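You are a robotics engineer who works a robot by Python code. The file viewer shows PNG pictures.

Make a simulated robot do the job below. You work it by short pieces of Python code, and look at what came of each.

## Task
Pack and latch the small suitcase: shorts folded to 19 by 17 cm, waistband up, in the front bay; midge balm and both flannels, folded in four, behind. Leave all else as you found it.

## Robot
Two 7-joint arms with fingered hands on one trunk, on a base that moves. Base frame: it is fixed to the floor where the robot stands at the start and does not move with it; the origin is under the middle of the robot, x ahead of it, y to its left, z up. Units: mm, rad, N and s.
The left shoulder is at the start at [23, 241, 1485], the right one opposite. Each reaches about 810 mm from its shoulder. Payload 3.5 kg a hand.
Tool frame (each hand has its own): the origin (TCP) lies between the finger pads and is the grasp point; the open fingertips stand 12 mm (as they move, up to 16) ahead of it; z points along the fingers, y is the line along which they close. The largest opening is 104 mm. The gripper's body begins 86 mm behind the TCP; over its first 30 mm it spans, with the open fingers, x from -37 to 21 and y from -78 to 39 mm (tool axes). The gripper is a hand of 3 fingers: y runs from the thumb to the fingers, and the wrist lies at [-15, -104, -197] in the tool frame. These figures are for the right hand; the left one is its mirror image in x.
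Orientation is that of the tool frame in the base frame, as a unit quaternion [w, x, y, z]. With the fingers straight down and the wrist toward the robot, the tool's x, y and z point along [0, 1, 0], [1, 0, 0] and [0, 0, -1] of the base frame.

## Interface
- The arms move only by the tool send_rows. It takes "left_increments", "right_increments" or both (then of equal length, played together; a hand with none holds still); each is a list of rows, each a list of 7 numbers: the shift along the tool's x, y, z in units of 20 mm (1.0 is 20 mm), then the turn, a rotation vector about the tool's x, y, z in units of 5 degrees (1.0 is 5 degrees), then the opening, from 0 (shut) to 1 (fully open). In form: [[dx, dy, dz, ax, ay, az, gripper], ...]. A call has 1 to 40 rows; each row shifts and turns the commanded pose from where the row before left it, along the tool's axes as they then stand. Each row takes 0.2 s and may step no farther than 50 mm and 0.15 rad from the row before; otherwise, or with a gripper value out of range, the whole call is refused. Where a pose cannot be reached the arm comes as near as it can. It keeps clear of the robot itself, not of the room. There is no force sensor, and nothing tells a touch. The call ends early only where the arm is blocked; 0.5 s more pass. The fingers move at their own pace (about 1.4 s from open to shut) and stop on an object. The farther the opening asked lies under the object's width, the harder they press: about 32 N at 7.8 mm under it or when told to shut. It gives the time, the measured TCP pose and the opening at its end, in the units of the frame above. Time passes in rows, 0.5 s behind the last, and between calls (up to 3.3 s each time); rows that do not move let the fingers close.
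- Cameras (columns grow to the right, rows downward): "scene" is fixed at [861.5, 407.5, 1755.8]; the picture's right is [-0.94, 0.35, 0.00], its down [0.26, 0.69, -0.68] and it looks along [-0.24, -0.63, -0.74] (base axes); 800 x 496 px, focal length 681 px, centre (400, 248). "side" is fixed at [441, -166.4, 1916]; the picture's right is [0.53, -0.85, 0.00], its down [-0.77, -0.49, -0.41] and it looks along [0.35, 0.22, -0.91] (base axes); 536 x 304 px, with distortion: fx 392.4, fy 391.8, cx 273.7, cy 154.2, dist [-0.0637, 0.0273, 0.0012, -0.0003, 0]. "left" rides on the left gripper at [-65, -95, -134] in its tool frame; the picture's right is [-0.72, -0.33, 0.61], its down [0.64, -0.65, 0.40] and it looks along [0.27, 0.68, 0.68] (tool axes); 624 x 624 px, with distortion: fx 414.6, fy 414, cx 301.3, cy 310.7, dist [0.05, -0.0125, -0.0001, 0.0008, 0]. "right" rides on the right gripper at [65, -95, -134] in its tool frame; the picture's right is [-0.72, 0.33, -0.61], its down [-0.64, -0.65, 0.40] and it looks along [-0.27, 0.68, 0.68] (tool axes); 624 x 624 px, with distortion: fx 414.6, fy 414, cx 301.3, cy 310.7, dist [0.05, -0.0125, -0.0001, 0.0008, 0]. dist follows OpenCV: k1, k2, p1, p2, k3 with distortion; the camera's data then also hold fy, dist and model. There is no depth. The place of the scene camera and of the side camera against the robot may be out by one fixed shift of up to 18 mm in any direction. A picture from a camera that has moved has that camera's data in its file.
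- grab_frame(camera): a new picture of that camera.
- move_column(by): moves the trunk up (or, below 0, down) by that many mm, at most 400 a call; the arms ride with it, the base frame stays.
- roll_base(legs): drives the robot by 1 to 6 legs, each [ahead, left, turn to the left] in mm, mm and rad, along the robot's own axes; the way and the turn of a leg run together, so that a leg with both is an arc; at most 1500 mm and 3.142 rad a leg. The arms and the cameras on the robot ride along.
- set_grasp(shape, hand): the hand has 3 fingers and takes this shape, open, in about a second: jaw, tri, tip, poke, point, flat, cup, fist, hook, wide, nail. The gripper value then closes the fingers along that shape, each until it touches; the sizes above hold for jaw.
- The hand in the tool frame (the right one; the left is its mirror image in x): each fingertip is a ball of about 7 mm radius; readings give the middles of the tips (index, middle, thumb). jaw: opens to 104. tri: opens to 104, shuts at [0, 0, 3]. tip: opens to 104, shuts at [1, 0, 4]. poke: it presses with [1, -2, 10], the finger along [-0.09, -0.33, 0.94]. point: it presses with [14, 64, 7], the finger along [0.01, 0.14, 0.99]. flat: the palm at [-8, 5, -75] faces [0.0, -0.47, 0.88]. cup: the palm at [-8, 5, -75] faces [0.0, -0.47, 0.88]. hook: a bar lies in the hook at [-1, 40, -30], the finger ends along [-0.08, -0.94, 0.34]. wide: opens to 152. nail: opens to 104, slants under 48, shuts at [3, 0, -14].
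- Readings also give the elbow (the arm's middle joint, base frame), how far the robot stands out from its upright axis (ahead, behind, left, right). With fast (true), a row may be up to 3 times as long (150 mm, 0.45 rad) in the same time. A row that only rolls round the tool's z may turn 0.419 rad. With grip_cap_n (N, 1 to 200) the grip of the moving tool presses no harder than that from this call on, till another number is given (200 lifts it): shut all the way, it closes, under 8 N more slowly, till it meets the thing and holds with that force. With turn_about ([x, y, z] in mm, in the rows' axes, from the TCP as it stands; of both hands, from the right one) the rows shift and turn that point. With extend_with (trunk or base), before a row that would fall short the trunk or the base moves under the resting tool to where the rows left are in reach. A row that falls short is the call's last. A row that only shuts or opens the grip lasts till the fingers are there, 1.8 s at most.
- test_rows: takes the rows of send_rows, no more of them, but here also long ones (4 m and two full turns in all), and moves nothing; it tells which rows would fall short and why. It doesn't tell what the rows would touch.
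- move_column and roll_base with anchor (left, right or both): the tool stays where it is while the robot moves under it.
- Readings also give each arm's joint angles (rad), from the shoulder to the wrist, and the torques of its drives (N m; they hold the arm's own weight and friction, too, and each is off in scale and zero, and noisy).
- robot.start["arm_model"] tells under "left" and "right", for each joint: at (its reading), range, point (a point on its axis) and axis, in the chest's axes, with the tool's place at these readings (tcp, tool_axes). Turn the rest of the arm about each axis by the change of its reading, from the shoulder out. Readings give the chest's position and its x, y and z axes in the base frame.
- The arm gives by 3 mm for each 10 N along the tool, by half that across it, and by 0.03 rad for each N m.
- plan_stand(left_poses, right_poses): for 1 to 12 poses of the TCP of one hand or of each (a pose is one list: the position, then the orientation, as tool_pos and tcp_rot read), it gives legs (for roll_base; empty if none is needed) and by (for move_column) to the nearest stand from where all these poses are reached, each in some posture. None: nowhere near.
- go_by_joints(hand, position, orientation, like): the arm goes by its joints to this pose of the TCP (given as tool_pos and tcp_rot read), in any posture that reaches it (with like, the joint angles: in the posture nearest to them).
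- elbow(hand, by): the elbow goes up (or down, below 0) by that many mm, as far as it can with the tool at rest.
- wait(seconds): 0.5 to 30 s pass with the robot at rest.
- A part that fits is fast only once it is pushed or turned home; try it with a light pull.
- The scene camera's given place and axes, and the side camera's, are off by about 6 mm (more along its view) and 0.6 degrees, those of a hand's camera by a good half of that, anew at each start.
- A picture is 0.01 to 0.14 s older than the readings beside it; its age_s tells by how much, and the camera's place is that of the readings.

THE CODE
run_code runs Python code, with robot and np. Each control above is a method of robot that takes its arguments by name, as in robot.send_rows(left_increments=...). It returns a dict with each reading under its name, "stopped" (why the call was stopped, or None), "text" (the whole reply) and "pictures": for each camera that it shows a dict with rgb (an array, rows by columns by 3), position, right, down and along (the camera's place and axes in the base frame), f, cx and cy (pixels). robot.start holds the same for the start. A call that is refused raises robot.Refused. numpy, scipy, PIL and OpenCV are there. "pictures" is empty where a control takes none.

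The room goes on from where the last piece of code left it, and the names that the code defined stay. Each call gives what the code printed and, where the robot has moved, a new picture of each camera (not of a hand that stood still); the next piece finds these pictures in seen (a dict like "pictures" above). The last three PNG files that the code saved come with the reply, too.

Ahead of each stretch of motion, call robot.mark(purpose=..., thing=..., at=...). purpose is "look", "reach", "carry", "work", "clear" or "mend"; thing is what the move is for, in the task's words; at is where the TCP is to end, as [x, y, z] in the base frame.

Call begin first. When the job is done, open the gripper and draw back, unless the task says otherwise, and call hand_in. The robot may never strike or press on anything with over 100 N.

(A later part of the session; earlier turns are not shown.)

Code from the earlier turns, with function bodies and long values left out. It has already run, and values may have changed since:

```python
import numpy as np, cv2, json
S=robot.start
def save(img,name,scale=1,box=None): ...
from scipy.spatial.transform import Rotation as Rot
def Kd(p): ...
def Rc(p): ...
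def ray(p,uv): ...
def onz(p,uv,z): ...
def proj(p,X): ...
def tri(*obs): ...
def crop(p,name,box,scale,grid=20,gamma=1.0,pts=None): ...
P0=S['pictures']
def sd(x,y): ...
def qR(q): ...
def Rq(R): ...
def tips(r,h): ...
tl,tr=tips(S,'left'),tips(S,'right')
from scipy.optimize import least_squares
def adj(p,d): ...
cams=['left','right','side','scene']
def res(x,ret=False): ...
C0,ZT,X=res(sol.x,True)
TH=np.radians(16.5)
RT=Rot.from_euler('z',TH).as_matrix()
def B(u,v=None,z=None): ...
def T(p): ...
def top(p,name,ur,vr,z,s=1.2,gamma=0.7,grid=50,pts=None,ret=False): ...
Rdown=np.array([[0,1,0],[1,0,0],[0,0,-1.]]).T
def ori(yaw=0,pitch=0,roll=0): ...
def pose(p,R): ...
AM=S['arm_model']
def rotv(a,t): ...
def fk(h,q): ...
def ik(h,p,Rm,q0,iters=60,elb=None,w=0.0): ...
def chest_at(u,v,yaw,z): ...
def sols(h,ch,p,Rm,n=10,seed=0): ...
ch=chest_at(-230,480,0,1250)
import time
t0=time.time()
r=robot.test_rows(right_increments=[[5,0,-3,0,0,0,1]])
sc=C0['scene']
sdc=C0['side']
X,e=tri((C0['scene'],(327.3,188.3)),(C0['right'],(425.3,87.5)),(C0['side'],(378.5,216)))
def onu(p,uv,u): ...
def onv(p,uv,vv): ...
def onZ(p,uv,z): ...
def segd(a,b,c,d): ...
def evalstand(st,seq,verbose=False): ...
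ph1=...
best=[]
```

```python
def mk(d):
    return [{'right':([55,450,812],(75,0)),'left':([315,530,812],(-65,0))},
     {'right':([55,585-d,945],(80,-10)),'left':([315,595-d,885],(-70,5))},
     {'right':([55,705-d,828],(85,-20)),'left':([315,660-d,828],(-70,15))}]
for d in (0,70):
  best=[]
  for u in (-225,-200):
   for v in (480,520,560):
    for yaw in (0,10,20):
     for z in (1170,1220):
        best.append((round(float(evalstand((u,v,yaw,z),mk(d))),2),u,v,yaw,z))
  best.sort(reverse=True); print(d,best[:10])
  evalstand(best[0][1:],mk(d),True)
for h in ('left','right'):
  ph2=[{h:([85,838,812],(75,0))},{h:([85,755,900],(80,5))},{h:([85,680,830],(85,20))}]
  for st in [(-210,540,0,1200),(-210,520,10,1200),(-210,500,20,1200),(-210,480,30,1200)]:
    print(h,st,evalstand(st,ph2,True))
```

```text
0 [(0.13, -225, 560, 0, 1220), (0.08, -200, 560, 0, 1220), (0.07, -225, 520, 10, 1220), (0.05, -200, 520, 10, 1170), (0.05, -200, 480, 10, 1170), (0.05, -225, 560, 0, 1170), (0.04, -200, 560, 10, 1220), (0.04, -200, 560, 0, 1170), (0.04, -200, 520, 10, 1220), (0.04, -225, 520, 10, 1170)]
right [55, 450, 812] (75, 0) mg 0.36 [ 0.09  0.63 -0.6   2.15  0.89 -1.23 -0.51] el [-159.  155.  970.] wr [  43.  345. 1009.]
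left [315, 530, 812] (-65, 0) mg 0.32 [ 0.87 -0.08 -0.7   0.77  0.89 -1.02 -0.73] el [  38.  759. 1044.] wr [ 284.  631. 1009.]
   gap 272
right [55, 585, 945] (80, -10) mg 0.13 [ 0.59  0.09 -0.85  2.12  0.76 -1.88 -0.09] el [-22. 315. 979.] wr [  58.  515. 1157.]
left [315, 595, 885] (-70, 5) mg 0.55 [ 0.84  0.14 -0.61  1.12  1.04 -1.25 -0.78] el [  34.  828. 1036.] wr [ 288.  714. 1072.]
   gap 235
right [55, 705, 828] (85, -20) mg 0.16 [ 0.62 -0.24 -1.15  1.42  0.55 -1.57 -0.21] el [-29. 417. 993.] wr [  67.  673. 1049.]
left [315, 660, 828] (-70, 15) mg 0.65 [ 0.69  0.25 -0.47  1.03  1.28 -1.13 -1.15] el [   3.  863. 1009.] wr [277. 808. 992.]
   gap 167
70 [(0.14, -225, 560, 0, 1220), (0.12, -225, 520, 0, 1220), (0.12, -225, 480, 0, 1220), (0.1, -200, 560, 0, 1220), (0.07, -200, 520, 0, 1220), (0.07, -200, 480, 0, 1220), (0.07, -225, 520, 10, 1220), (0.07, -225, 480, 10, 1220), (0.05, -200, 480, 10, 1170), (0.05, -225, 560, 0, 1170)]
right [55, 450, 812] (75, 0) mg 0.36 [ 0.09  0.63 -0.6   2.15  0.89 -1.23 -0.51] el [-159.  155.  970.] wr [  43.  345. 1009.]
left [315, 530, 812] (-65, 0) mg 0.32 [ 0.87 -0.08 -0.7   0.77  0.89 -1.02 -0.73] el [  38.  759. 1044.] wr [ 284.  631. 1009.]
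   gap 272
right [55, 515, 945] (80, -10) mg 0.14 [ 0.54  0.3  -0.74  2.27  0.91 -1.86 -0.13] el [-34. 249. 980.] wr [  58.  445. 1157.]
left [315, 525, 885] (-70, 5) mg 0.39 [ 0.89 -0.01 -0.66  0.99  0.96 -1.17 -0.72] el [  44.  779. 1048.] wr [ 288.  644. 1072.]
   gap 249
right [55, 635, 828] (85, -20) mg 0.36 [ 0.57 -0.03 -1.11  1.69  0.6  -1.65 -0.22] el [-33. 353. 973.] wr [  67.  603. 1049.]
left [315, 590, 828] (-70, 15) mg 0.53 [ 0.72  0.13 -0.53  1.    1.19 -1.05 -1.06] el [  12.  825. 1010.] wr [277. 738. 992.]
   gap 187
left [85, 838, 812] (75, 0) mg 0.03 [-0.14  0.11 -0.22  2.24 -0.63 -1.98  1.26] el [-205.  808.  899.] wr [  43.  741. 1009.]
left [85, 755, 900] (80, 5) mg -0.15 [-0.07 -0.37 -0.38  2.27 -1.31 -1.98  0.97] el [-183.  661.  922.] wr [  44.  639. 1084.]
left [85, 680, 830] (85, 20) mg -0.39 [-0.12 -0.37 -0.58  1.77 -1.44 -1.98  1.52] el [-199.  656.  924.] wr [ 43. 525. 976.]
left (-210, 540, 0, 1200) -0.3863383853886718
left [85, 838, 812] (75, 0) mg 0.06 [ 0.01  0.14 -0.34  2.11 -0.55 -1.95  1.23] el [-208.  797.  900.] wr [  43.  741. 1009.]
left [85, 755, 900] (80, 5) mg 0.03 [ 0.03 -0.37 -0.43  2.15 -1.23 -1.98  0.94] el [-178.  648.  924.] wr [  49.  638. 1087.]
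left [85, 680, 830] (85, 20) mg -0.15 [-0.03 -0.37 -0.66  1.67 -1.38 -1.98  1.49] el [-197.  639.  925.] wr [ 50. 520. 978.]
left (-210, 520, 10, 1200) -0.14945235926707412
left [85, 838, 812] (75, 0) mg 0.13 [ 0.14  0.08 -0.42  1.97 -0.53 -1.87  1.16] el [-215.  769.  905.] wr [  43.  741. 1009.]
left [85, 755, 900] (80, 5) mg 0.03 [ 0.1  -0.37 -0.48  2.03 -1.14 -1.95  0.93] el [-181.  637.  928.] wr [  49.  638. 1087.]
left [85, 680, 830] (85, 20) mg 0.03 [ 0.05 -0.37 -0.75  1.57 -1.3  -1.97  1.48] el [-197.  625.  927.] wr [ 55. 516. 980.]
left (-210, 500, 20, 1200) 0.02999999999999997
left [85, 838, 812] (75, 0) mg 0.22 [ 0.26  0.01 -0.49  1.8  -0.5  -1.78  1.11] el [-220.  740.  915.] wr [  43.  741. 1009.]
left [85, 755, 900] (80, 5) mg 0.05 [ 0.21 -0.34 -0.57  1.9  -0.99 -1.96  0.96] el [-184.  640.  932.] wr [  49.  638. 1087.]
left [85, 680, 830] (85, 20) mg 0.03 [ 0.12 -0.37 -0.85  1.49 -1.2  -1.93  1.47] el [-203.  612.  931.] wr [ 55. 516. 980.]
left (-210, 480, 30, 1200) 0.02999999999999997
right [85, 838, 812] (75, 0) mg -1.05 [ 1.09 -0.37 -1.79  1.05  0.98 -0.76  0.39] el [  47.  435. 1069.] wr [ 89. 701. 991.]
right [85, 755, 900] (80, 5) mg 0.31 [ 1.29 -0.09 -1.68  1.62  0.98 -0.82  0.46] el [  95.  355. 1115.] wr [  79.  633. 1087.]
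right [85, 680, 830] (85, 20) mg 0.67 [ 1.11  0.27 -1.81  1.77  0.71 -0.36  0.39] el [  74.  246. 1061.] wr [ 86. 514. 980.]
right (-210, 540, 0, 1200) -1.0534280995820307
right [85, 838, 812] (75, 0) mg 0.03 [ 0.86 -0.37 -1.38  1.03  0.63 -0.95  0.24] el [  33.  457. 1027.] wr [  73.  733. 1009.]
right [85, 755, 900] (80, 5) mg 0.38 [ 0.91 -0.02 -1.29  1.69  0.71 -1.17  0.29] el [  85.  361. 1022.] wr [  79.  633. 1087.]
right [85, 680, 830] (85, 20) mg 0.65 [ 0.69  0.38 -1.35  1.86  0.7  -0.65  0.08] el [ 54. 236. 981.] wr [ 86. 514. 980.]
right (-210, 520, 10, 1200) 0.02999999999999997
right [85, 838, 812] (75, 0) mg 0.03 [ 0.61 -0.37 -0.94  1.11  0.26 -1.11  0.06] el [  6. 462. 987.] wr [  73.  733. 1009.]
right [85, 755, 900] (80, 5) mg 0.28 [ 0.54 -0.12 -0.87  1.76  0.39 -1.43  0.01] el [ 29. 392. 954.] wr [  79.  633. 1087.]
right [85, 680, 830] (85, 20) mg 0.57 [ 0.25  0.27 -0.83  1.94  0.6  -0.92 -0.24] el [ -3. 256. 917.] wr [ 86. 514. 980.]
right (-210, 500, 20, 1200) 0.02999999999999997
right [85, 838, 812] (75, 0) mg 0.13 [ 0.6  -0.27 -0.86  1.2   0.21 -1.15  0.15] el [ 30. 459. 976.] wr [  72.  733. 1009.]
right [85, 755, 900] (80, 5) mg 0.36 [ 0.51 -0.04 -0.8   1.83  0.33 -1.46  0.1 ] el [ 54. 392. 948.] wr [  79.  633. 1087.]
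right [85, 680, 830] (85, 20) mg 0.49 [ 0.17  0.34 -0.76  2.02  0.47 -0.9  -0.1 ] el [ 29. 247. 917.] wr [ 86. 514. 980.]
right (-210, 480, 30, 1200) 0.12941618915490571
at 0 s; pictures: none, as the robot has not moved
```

```python
from scipy.interpolate import PchipInterpolator, CubicSpline
from scipy.spatial.transform import RotationSpline, Slerp
st=(-210,490,5,1220)
print(evalstand(st,mk(80),True))
print(evalstand(st,[{'right':([85,758,812],(75,0))},{'right':([85,675,900],(80,5))},{'right':([85,600,830],(85,20))}],True))
last=S; CMD={}
def sync(r,hands=('left','right')):
    for h in hands: CMD[h]=[np.array(r[h+'_tool_pos'],float),qR(r[h+'_tcp_rot']),CMD[h][2] if h in CMD else 1.0]
sync(S)
def att(Rm):
    M=RT.T@Rm
    # yaw,pitch,roll as in ori
    e=Rot.from_matrix(M@Rdown.T).as_euler('ZYX',degrees=True)
    return np.array([e[0],-e[1],e[2]])
def state(r=None):
    r=r or last
    x,y,hd=r['robot x, y, heading']
    print('t',r['time'],'stopped',r['stopped'],'base',T([x,y,0])[:2],'yaw %.1f'%np.degrees(hd-TH),'chest z',r['chest position'][2],'out',r['stands out'])
    for h in ('left','right'):
        print(' ',h,T(r[h+'_tool_pos']).round(1),'cmd',T(CMD[h][0]).round(1),'att',att(qR(r[h+'_tcp_rot'])).round(1),'w',r[h+'_width'],'el',T(r[h+'_elbow']).round(),'q',np.array(r[h+'_joint angles']))
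        print('     tips',T(tips(r,h)).round(1).tolist())
def legto(cur,goal):
    # cur, goal: (x,y,heading) base frame; one arc leg
    d=Rot.from_euler('z',-cur[2]).as_matrix()[:2,:2]@(np.array(goal[:2])-cur[:2]); a=goal[2]-cur[2]
    if abs(a)<1e-6: return [float(d[0]),float(d[1]),0.]
    M=np.array([[np.sin(a),-(1-np.cos(a))],[1-np.cos(a),np.sin(a)]])/a
    s=np.linalg.solve(M,d); return [float(s[0]),float(s[1]),float(a)]
def standpose(u,v,yaw): return np.r_[B([u,v,0])[:2],TH+np.radians(yaw)]
cur=np.array(S['robot x, y, heading'])
mid=standpose(-600,455,-14); goal=standpose(-210,490,5)
legs=[legto(cur,mid),legto(mid,goal)]; print(legs)
pp=cur.copy()
for lg in legs:
    for k in range(20):
        c,s=np.cos(pp[2]+lg[2]/40),np.sin(pp[2]+lg[2]/40)
        pp+=np.array([c*lg[0]-s*lg[1],s*lg[0]+c*lg[1],lg[2]])/20
        if k%5==4:
            Rz=Rot.from_euler('z',pp[2]).as_matrix()
            print([T(Rz@np.array(q)+[pp[0],pp[1],0]).round()[:2].tolist() for q in ([0,0,0],S['right_elbow'],tr[1],S['left_elbow'])])
print(att(ori(30,20,10)))
```

```text
right [55, 450, 812] (75, 0) mg 0.30 [ 0.06  0.51 -0.7   2.21  0.65 -1.27 -0.33] el [-119.  125.  950.] wr [  43.  345. 1009.]
left [315, 530, 812] (-65, 0) mg 0.41 [ 0.83  0.01 -0.71  0.9   0.95 -1.1  -0.8 ] el [  26.  736. 1031.] wr [ 284.  631. 1009.]
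   gap 272
right [55, 505, 945] (80, -10) mg 0.06 [ 0.49  0.14 -0.79  2.27  0.72 -1.94 -0.04] el [ -7. 243. 964.] wr [  58.  435. 1157.]
left [315, 515, 885] (-70, 5) mg 0.44 [ 0.87  0.04 -0.66  1.06  1.03 -1.23 -0.79] el [  34.  747. 1042.] wr [ 288.  634. 1072.]
   gap 236
right [55, 625, 828] (85, -20) mg 0.25 [ 0.54 -0.15 -1.1   1.58  0.49 -1.64 -0.16] el [-13. 336. 974.] wr [  67.  593. 1049.]
left [315, 580, 828] (-70, 15) mg 0.56 [ 0.73  0.16 -0.53  0.98  1.26 -1.13 -1.16] el [   4.  783. 1013.] wr [277. 728. 992.]
   gap 167
0.06275802872003222
right [85, 758, 812] (75, 0) mg 0.04 [ 0.51 -0.37 -1.05  1.19  0.35 -1.1  -0.12] el [-35. 395. 989.] wr [  72.  653. 1009.]
right [85, 675, 900] (80, 5) mg 0.30 [ 0.49 -0.11 -0.95  1.77  0.52 -1.39 -0.16] el [-19. 321. 966.] wr [  79.  553. 1087.]
right [85, 600, 830] (85, 20) mg 0.66 [ 0.28  0.27 -0.88  1.85  0.87 -0.92 -0.56] el [-65. 201. 940.] wr [ 86. 434. 980.]
0.03605749169998268
[[94.55913657568797, 66.45269124461879, 0.04663323129985825], [387.82625269086, 65.79219670574862, 0.33161255787892263]]
[[-681.0, 425.0], [-739.0, 58.0], [-318.0, 40.0], [-348.0, 621.0]]
[[-654.0, 435.0], [-708.0, 67.0], [-287.0, 54.0], [-323.0, 634.0]]
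[[-627.0, 445.0], [-676.0, 76.0], [-255.0, 68.0], [-298.0, 648.0]]
[[-600.0, 455.0], [-645.0, 86.0], [-224.0, 83.0], [-273.0, 662.0]]
[[-502.0, 452.0], [-516.0, 80.0], [-96.0, 112.0], [-193.0, 685.0]]
[[-404.0, 456.0], [-387.0, 85.0], [29.0, 151.0], [-116.0, 715.0]]
[[-306.0, 469.0], [-259.0, 101.0], [150.0, 201.0], [-40.0, 750.0]]
[[-210.0, 490.0], [-132.0, 127.0], [267.0, 261.0], [31.0, 792.0]]
[30. 20. 10.]
at 0 s; pictures: none, as the robot has not moved
```

```python
robot.mark(purpose='reach',thing='shorts',at=B([55,450,812]).tolist())
last=robot.roll_base(legs=legs); sync(last); state()
print(last['pictures'].keys())
```

```text
t 3.6 stopped None base [-216.71  495.45] yaw 5.3 chest z 1485.3 out [628.0, 240.0, 346.0, 435.0]
  left [ 319.2  690.4 1289.3] cmd [ 319.2  690.4 1289.3] att [ 5.3 -0.   0. ] w 103.5 el [  22.  794. 1308.] q [ 0.86  0.18 -0.44  1.68  0.25 -1.79  0.46]
     tips [[377.8, 688.8, 1286.1], [376.8, 707.0, 1285.6], [260.7, 685.3, 1287.3]]
  right [ 201.1  269.1 1111.1] cmd [ 201.1  269.1 1111.1] att [ 5.2  0.1 -0.1] w 103.8 el [-136.  129. 1211.] q [-0.01  0.45 -0.16  2.17  0.24 -1.42  0.37]
     tips [[258.7, 280.6, 1108.1], [261.0, 263.3, 1106.1], [143.2, 264.6, 1109.4]]
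dict_keys([])
at 4 s; pictures: scene, right, left, side
```

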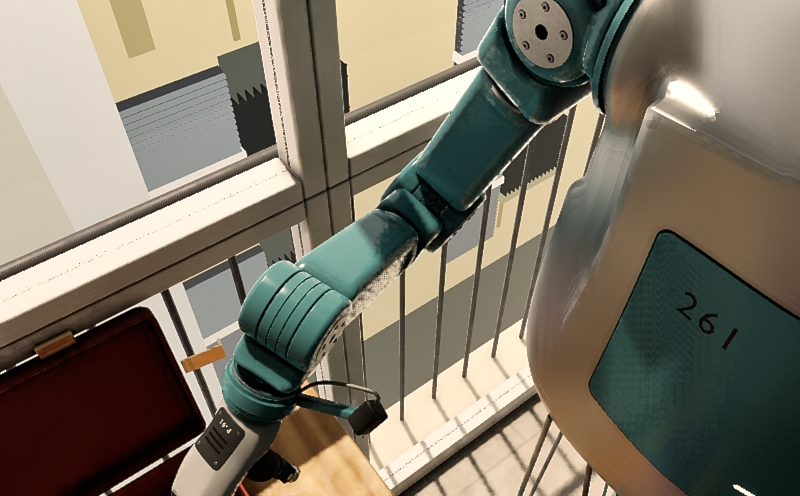

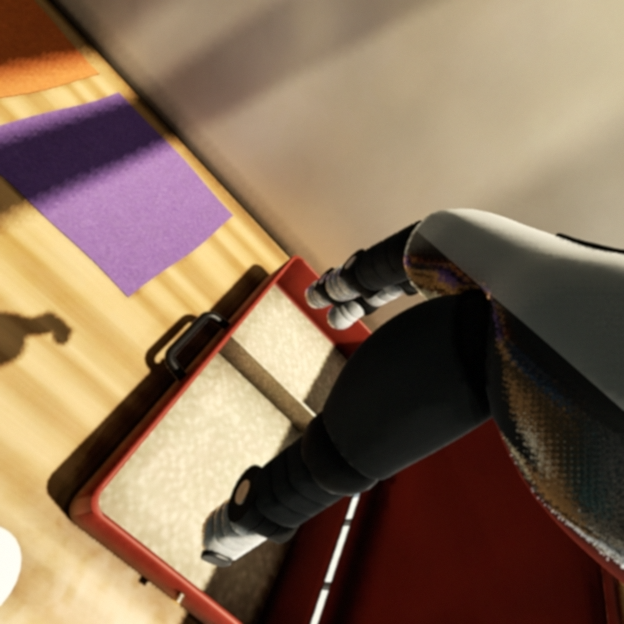

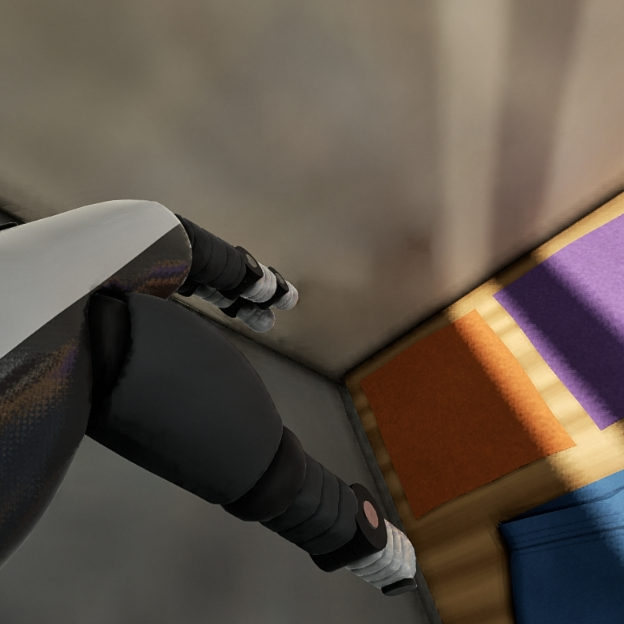

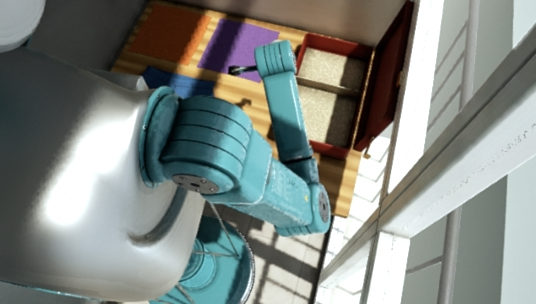

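```python
P1=dict(seen)
crop(P1['right'],'a.png',(0,40,330,330),4.5,grid=10,gamma=0.8)
crop(P1['left'],'b.png',(330,260,624,560),4.5,grid=10,gamma=0.6)
crop(P1['right'],'c.png',(0,240,400,624),3.5,grid=10,gamma=0.7)
```

```text
at 4 s; pictures: a.png, b.png, c.png
```

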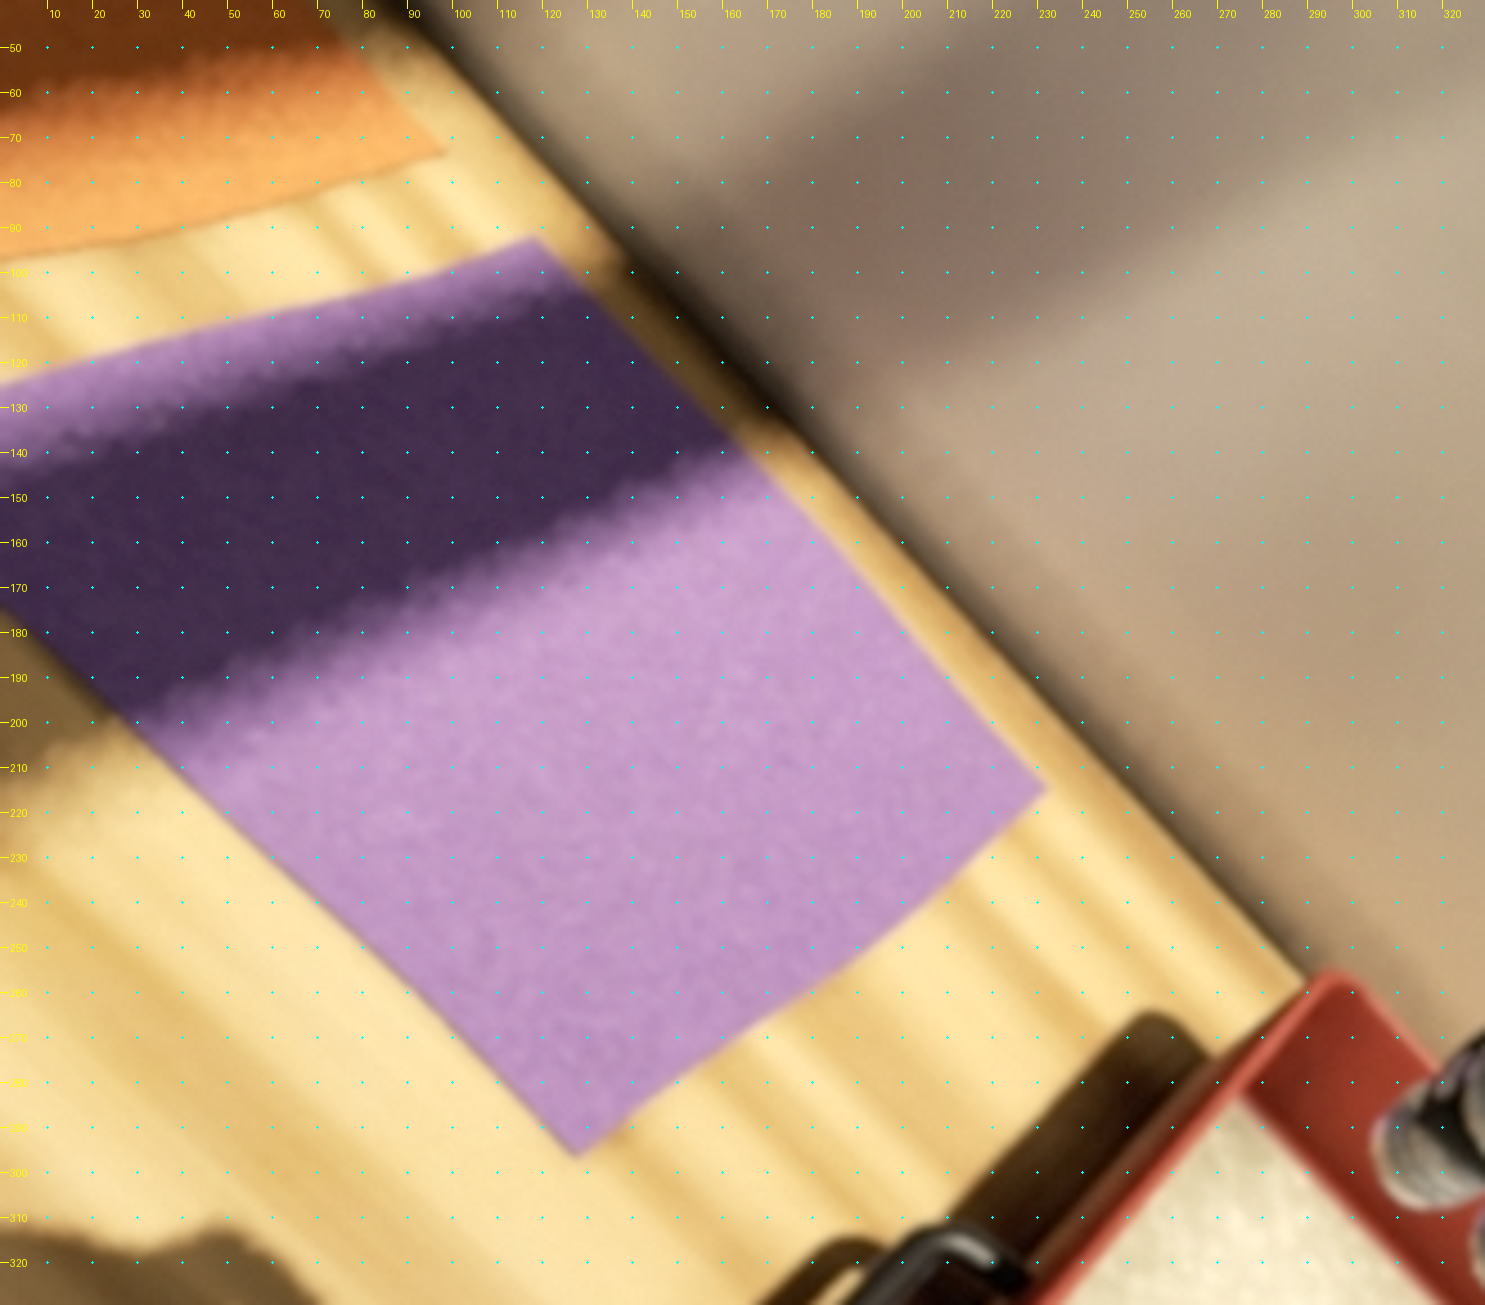

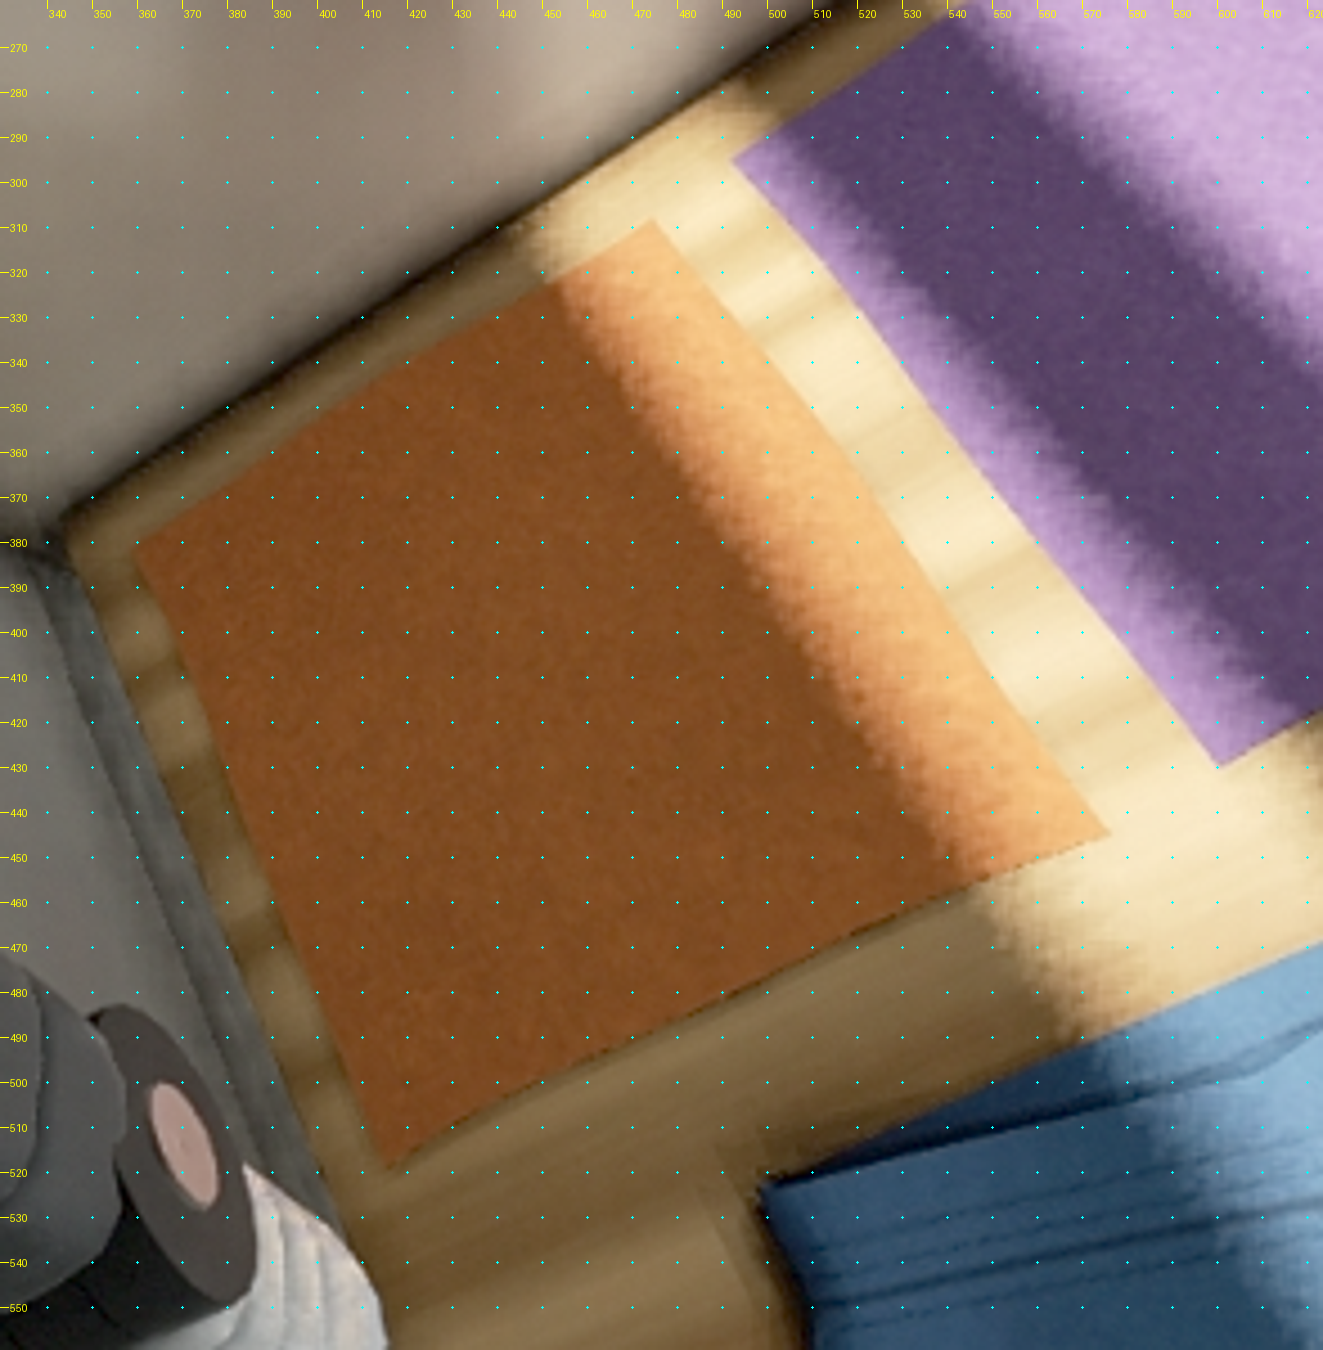

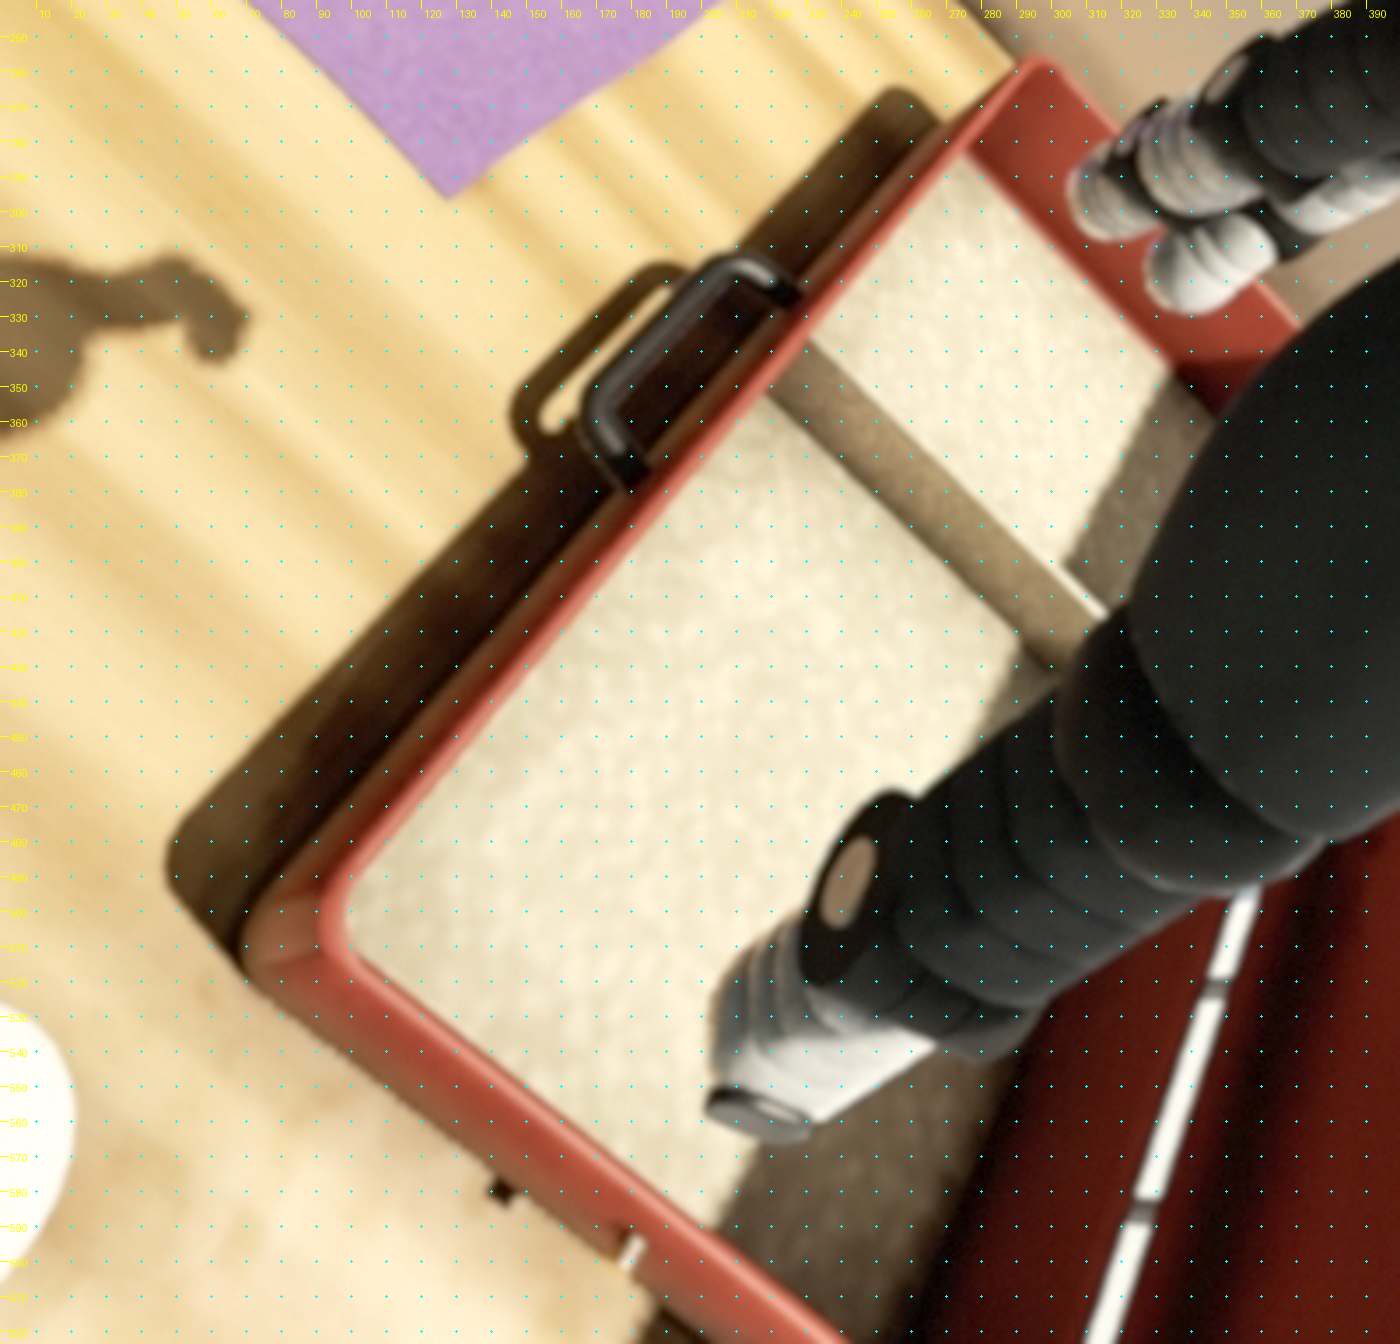

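```python
PS={0:P0,1:P1}
OBS={
 'balm':(0,[(0,'left',(445.5,328.5)),(0,'right',(63.5,26.5)),(0,'side',(259.2,154.3))]),
 'stud':(0,[(0,'left',(466,236)),(0,'right',(181.5,70)),(0,'side',(310,146.5)),(1,'right',(178.5,602))]),
 'tc':(1,[(0,'right',(233,217)),(0,'side',(347.3,216.5)),(0,'scene',(305,377))]),
 'p1':(3,[(0,'left',(327,303)),(0,'side',(259.7,82.7)),(1,'right',(127.5,297))]),
 'p2':(3,[(0,'left',(275.5,262)),(0,'side',(279,32)),(1,'right',(232.7,214.7))]),
 'p3':(3,[(0,'side',(219.7,18)),(1,'right',(118.3,91.5)),(1,'left',(492,295))]),
 'p4':(3,[(0,'side',(196.5,66.5)),(1,'left',(600.7,430.3))]),
 'o2':(3,[(0,'side',(211.2,16.7)),(1,'right',(99.5,73.7)),(1,'left',(474.7,307.7))]),
 'o1':(3,[(0,'side',(187.5,65.7)),(1,'left',(576.5,444.7))]),
 'o3':(3,[(0,'side',(154,4)),(1,'left',(358.5,381.5))]),
 'o4':(3,[(0,'side',(127,50.5)),(1,'left',(415.5,519))]),
 'w1':(0,[(0,'left',(294.5,366.5)),(0,'side',(214.7,81.2))]),
 'w2':(0,[(1,'left',(497.5,523)),(0,'side',(148,65))]),
 'h1':(0,[(0,'left',(427.5,435)),(0,'side',(206,166.8))]),
 'hasp':(0,[(0,'left',(537.5,102)),(0,'scene',(225,356)),(0,'right',(304,85)),(0,'side',(362.5,155.7))]),
 'win':(0,[(0,'scene',(327.3,188.3)),(0,'right',(425.3,87.5)),(0,'side',(378.5,216))]),
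}
KN=[(tl[0],0,'side',(173.5,133),1.5),(tl[2],0,'side',(127,183),2),(tl[1],0,'scene',(591,346),4),(tl[2],0,'scene',(705,291),4),(tr[0],0,'scene',(506,156),3),(tr[2],0,'scene',(574.5,134),3),(tl[0],0,'left',(284,296),3),(tl[1],0,'left',(261,319),3),(tr[0],0,'right',(317,296),3),(tr[1],0,'right',(338,316),3)]
CAL={}
def cal(p,c):
    q=adj(p,CAL[c][:6]); q['position']=q['position']+CAL[c][6:]; return q
def bundle(zprior=None):
    X0=np.array([tri(*[(PS[k][c],uv) for k,c,uv in o[1]])[0] for o in OBS.values()])
    def res(x):
        d=x[:24].reshape(4,6); sh=x[24:27]; zt=x[27]; X=x[28:].reshape(-1,3)
        for i,c in enumerate(cams): CAL[c]=np.r_[d[i],sh*(i>=2)]
        C={(k,c):cal(PS[k][c],c) for k in PS for c in cams if c in PS[k]}
        r=[]
        for i,c in enumerate(cams):
            s=0.6 if i<2 else 1
            r+=list(d[i,:3]/(np.array([3,3,6])*s))+list(d[i,3:]/(0.006*s))
        r+=list(sh/9)
        if zprior: r.append((zt-zprior[0])/zprior[1])
        for Xi,(t,o) in zip(X,OBS.values()):
            for k,c,uv in o: r+=list((proj(C[k,c],Xi)-uv)/0.8)
            if t: r.append((Xi[2]-zt-(0,0,4,1)[t])/(1,1,2,.5)[t])
        for Xk,k,c,uv,s in KN: r+=list((proj(C[k,c],Xk)-uv)/s)
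        return np.array(r)
    sol=least_squares(res,np.r_[np.zeros(27),800,X0.ravel()],x_scale='jac'); res(sol.x)
    cov=np.linalg.inv(sol.jac.T@sol.jac)
    print('cost',sol.cost,'zt',sol.x[27],'+-',cov[27,27]**.5); print(sol.x[:24].reshape(4,6)*[1,1,1,57.3,57.3,57.3],sol.x[24:27])
    for n,x in zip(OBS,sol.x[28:].reshape(-1,3)): print(n,T(x).round(1))
    return sol.x[27]
ZT=bundle()
C0={c:cal(P0[c],c) for c in cams}; C1={c:cal(P1[c],c) for c in cams}
top(C1['left'],'a.png',(200,660),(450,930),ZT+1,s=2.5)
top(C0['left'],'b.png',(-20,420),(240,680),ZT+5,s=2.5)
```

```text
cost 13.541814743039222 zt 808.8714766193743 +- 2.410888678173631
[[-0.23 -0.41  7.16 -0.11  0.03  0.  ]
 [ 0.43 -0.93 -3.53 -0.03 -0.08  0.21]
 [ 0.16  1.62 -3.39  0.11  0.16  0.07]
 [-1.04  1.45  3.94  0.03  0.02 -0.12]] [ -3.11  -9.88 -14.35]
balm [105.3 294.7 832.3]
stud [165.5 154.8 851.7]
tc [ -0.9  -0.1 808.2]
p1 [367.9 374.7 809.9]
p2 [597.4 370.7 809.9]
p3 [600.9 596.7 810. ]
p4 [371.6 600.7 809.9]
o2 [598.6 627.5 809.9]
o1 [368.7 631.7 809.9]
o3 [601.6 855.9 809.9]
o4 [372.1 859.2 809.9]
w1 [329.5 517.3 814.4]
w2 [327.7 758.3 820.8]
h1 [ 32.2 440.9 813.2]
hasp [109.9  14.1 984.2]
win [ -89.2  -23.8 1142.8]
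at 4 s; pictures: a.png, b.png
```

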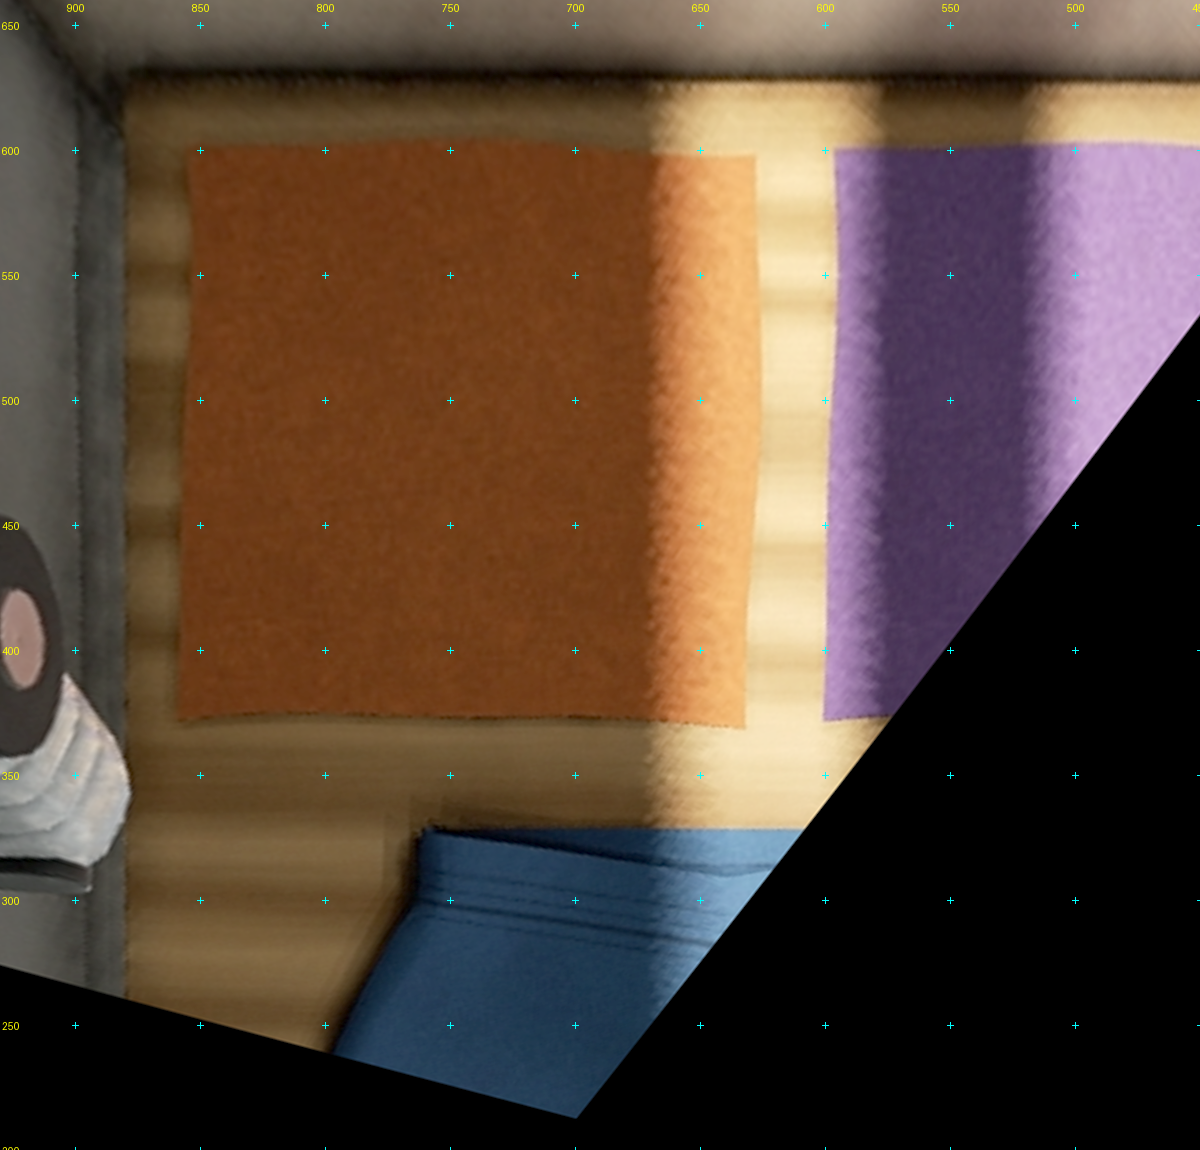

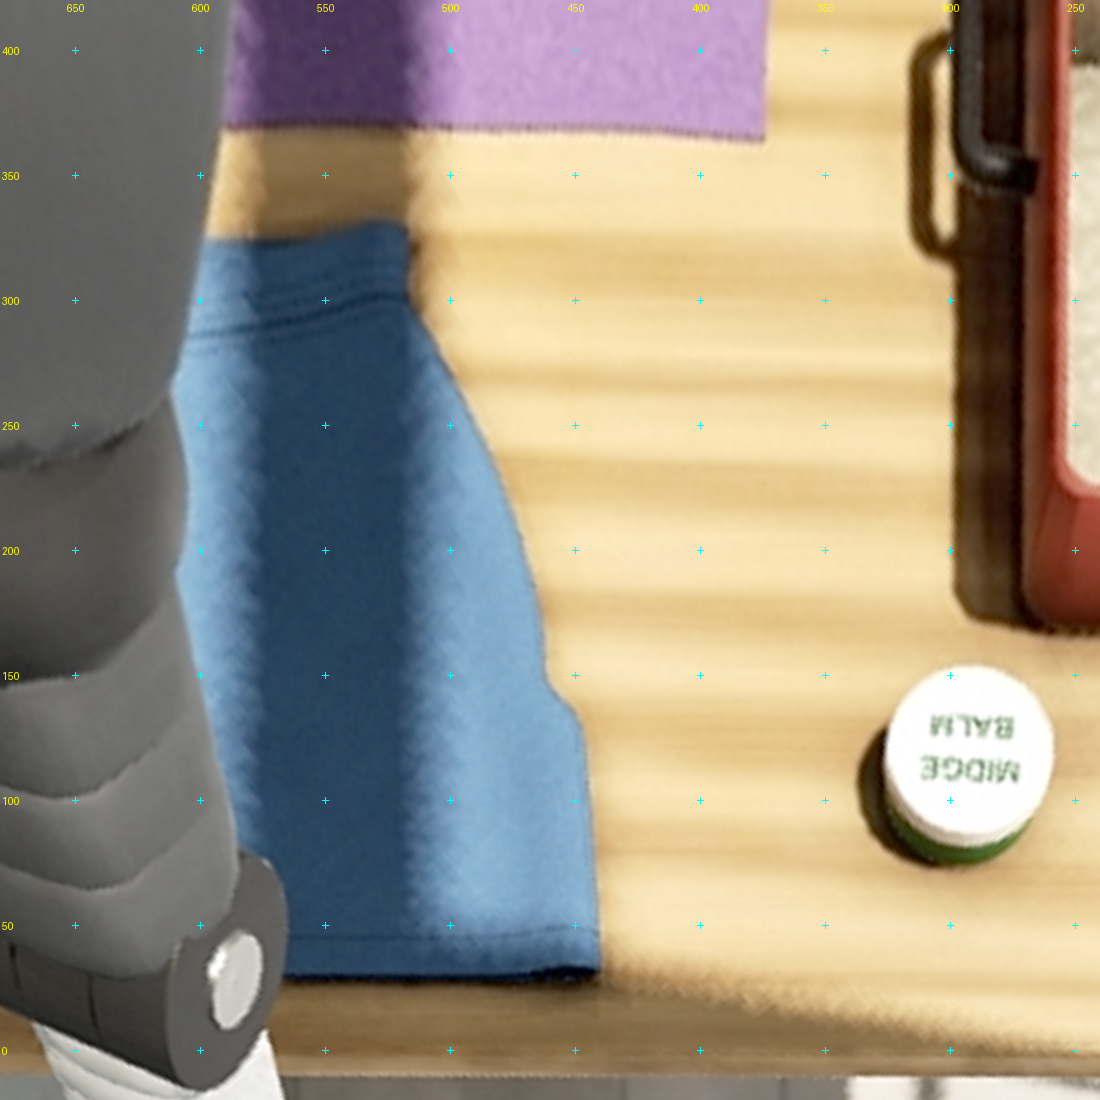

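```python
def path(h,wps,ease=True):
    """wps: list of (n_rows, pos_table or None, attitude tuple/matrix or None, grip or None); smooth through the waypoints"""
    p0,R0,g0=CMD[h]; ts=[0];ps=[p0];Rs=[R0];gs=[g0]
    for n,p,o,g in wps:
        ts.append(ts[-1]+n); ps.append(ps[-1] if p is None else B(p))
        Rs.append(Rs[-1] if o is None else (ori(*o) if len(np.shape(o))==1 else np.array(o))); gs.append(gs[-1] if g is None else g)
    ts=np.array(ts,float);N=int(ts[-1]);t=np.arange(1,N+1.)
    pt=T(np.array(ps))
    def ip(Y):
        Y=np.array(Y,float)
        if ease:
            f=PchipInterpolator(np.r_[-1,ts,N+1],np.concatenate([Y[:1],Y,Y[-1:]]))
        else:
            f=PchipInterpolator(ts,Y)
        return f(t)
    Pp=B(ip(pt)); sp=ip(np.arange(len(ts)))
    Rr=Slerp(np.arange(len(ts)),Rot.from_matrix(np.array(Rs)))(np.clip(sp,0,len(ts)-1)).as_matrix()
    G=np.interp(t,ts,gs)
    return list(zip(Pp,Rr,G))
def torows(h,pl):
    p,Rm,g=CMD[h];rows=[]
    for pn,Rn,gn in pl:
        d=Rm.T@(pn-p); a=Rot.from_matrix(Rm.T@Rn).as_rotvec()
        assert np.linalg.norm(d)<49.9 and np.linalg.norm(a)<0.1495,(h,len(rows),np.linalg.norm(d),np.linalg.norm(a))
        rows.append([*map(float,d/20),*map(float,np.degrees(a)/5),float(np.clip(gn,0,1))]); p,Rm=pn,Rn
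    return rows
def predict(h,pl,r=None,show=True):
    r=r or last; cp=np.array(r['chest position']);cR=np.array(r['chest axes']).T;q=np.array(r[h+'_joint angles']);els=[];mgs=[];ws=[]
    for p,Rm,g in pl:
        q,e,ea=ik(h,cR.T@(p-cp),cR.T@Rm,q); ps=T(fk(h,q)[2]@cR.T+cp); els.append(ps[3]); ws.append(ps[5])
        mgs.append(np.min(np.r_[q-AM[h]['range'][:,0],AM[h]['range'][:,1]-q]) if e<2 else -e/100)
    els=np.array(els);ws=np.array(ws)
    if show: print(' pred',h,'elbow v',els[:,1].min().round(),els[:,1].max().round(),'zmin',els[:,2].min().round(),'wrist v',ws[:,1].min().round(),ws[:,1].max().round(),'margin %.2f'%min(mgs),'end el',els[-1].round(),q)
    return els,ws
def go(left=None,right=None,test=False,ease=True,force=False,quiet=False,**kw):
    global last
    pls={h:(path(h,w,ease) if not isinstance(w,dict) else w['pl']) for h,w in (('left',left),('right',right)) if w is not None}
    n=max(len(p) for p in pls.values())
    for h in pls: pls[h]=pls[h]+[pls[h][-1]]*(n-len(pls[h]))
    args={h+'_increments':torows(h,pl) for h,pl in pls.items()}
    t=robot.test_rows(**args); ok=t['text'].startswith('every row is in reach')
    if test or not ok:
        print(t['text'])
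        for h in pls: predict(h,pls[h])
    if test or not (ok or force): return False
    last=robot.send_rows(**args,**kw)
    for h in pls: CMD[h]=list(pls[h][-1])
    if last['stopped']: print('STOPPED',last['text']); sync(last,list(pls))
    if not quiet: state()
    return not last['stopped']
DZ=265
wl=[(14,[310,522,900+DZ],(-65,0),0.45)]; wr=[(14,[58,446,900+DZ],(75,0),0.45)]
go(wl,wr,test=True)
pl=path('right',wr); print(pl[-1][0]+np.array(last['right_fingertips'])@pl[-1][1].T)
```

```text
every row is in reach
left fingertips at the last pose, as now bent (base frame): [[979.0, 343.0, 1163.0], [993.0, 353.0, 1162.0], [906.0, 435.0, 1164.0]]
right fingertips at the last pose, as now bent (base frame): [[718.0, 304.0, 1163.0], [735.0, 305.0, 1162.0], [728.0, 187.0, 1164.0]]
 pred left elbow v 740.0 795.0 zmin 1291.0 wrist v 623.0 695.0 margin 0.23 end el [  31.  740. 1309.] [ 0.88  0.01 -0.63  1.13  0.87 -1.33 -0.64]
 pred right elbow v 108.0 137.0 zmin 1211.0 wrist v 246.0 341.0 margin 0.11 end el [ -82.  137. 1220.] [ 0.21  0.48 -0.61  2.4   0.77 -1.55 -0.18]
[[ 718.11  305.32 1161.9 ]
 [ 735.59  306.48 1159.9 ]
 [ 726.66  189.01 1163.4 ]]
at 4 s; pictures: scene, side
```

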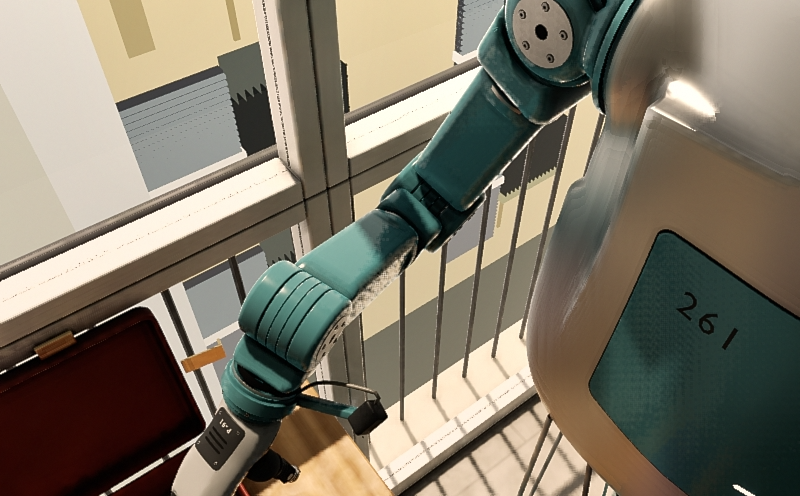

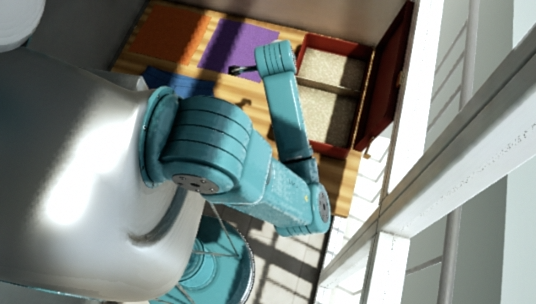

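```python
for z in (1100,1300,1500): print(z,onZ(C1['side'],(60,57),z),onZ(C1['side'],(140,86),z),onZ(C1['side'],(203,205),z))
robot.mark(purpose='reach',thing='shorts',at=B([58,446,900]).tolist())
if go(wl,wr):
    last=robot.move_column(by=-DZ); sync(last); state()
```

```text
1100 [ 119.42  827.59 1100.  ] [  91.67  587.08 1100.  ] [-151.04  332.83 1100.  ]
1300 [   4.86  651.82 1300.  ] [ -15.99  471.13 1300.  ] [-198.33  280.12 1300.  ]
1500 [-109.7   476.05 1500.  ] [-123.64  355.18 1500.  ] [-245.62  227.41 1500.  ]
t 6.9 stopped None base [-216.39  495.46] yaw 5.3 chest z 1485.3 out [567.0, 240.0, 315.0, 438.0]
  left [ 308.8  520.7 1165.4] cmd [ 310.  522. 1165.] att [-64.9  -0.3  -0. ] w 44.4 el [  39.  754. 1317.] q [ 0.93  0.07 -0.76  1.14  0.98 -1.27 -0.57]
     tips [[316.1, 491.0, 1161.7], [330.6, 498.2, 1161.8], [297.9, 543.3, 1163.4]]
  right [  58.3  446.6 1166.4] cmd [  58.  446. 1165.] att [74.9 -0.1 -0.1] w 48.1 el [ -81.  134. 1221.] q [ 0.22  0.48 -0.61  2.4   0.78 -1.56 -0.17]
     tips [[61.4, 478.8, 1162.2], [77.6, 473.4, 1162.3], [49.9, 417.2, 1163.7]]
t 10.8 stopped None base [-216.39  495.46] yaw 5.3 chest z 1219.9 out [567.0, 240.0, 323.0, 479.0]
  left [309.8 520.1 901.6] cmd [309.8 520.1 901.6] att [-64.8  -0.2   0.2] w 45.8 el [  53.  768. 1021.] q [ 0.92  0.1  -0.72  1.38  0.89 -1.36 -0.47]
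     tips [[317.1, 490.5, 897.9], [332.3, 497.6, 897.8], [297.0, 547.7, 899.1]]
  right [ 58.4 445.6 898.2] cmd [ 58.4 445.6 898.2] att [74.9 -0.2  0.9] w 45.9 el [-35. 101. 977.] q [ 0.37  0.64 -0.79  2.52  0.75 -1.44  0.01]
     tips [[60.6, 476.5, 893.3], [77.0, 471.9, 894.2], [49.8, 416.2, 895.5]]
at 11 s; pictures: scene, right, left, side
```

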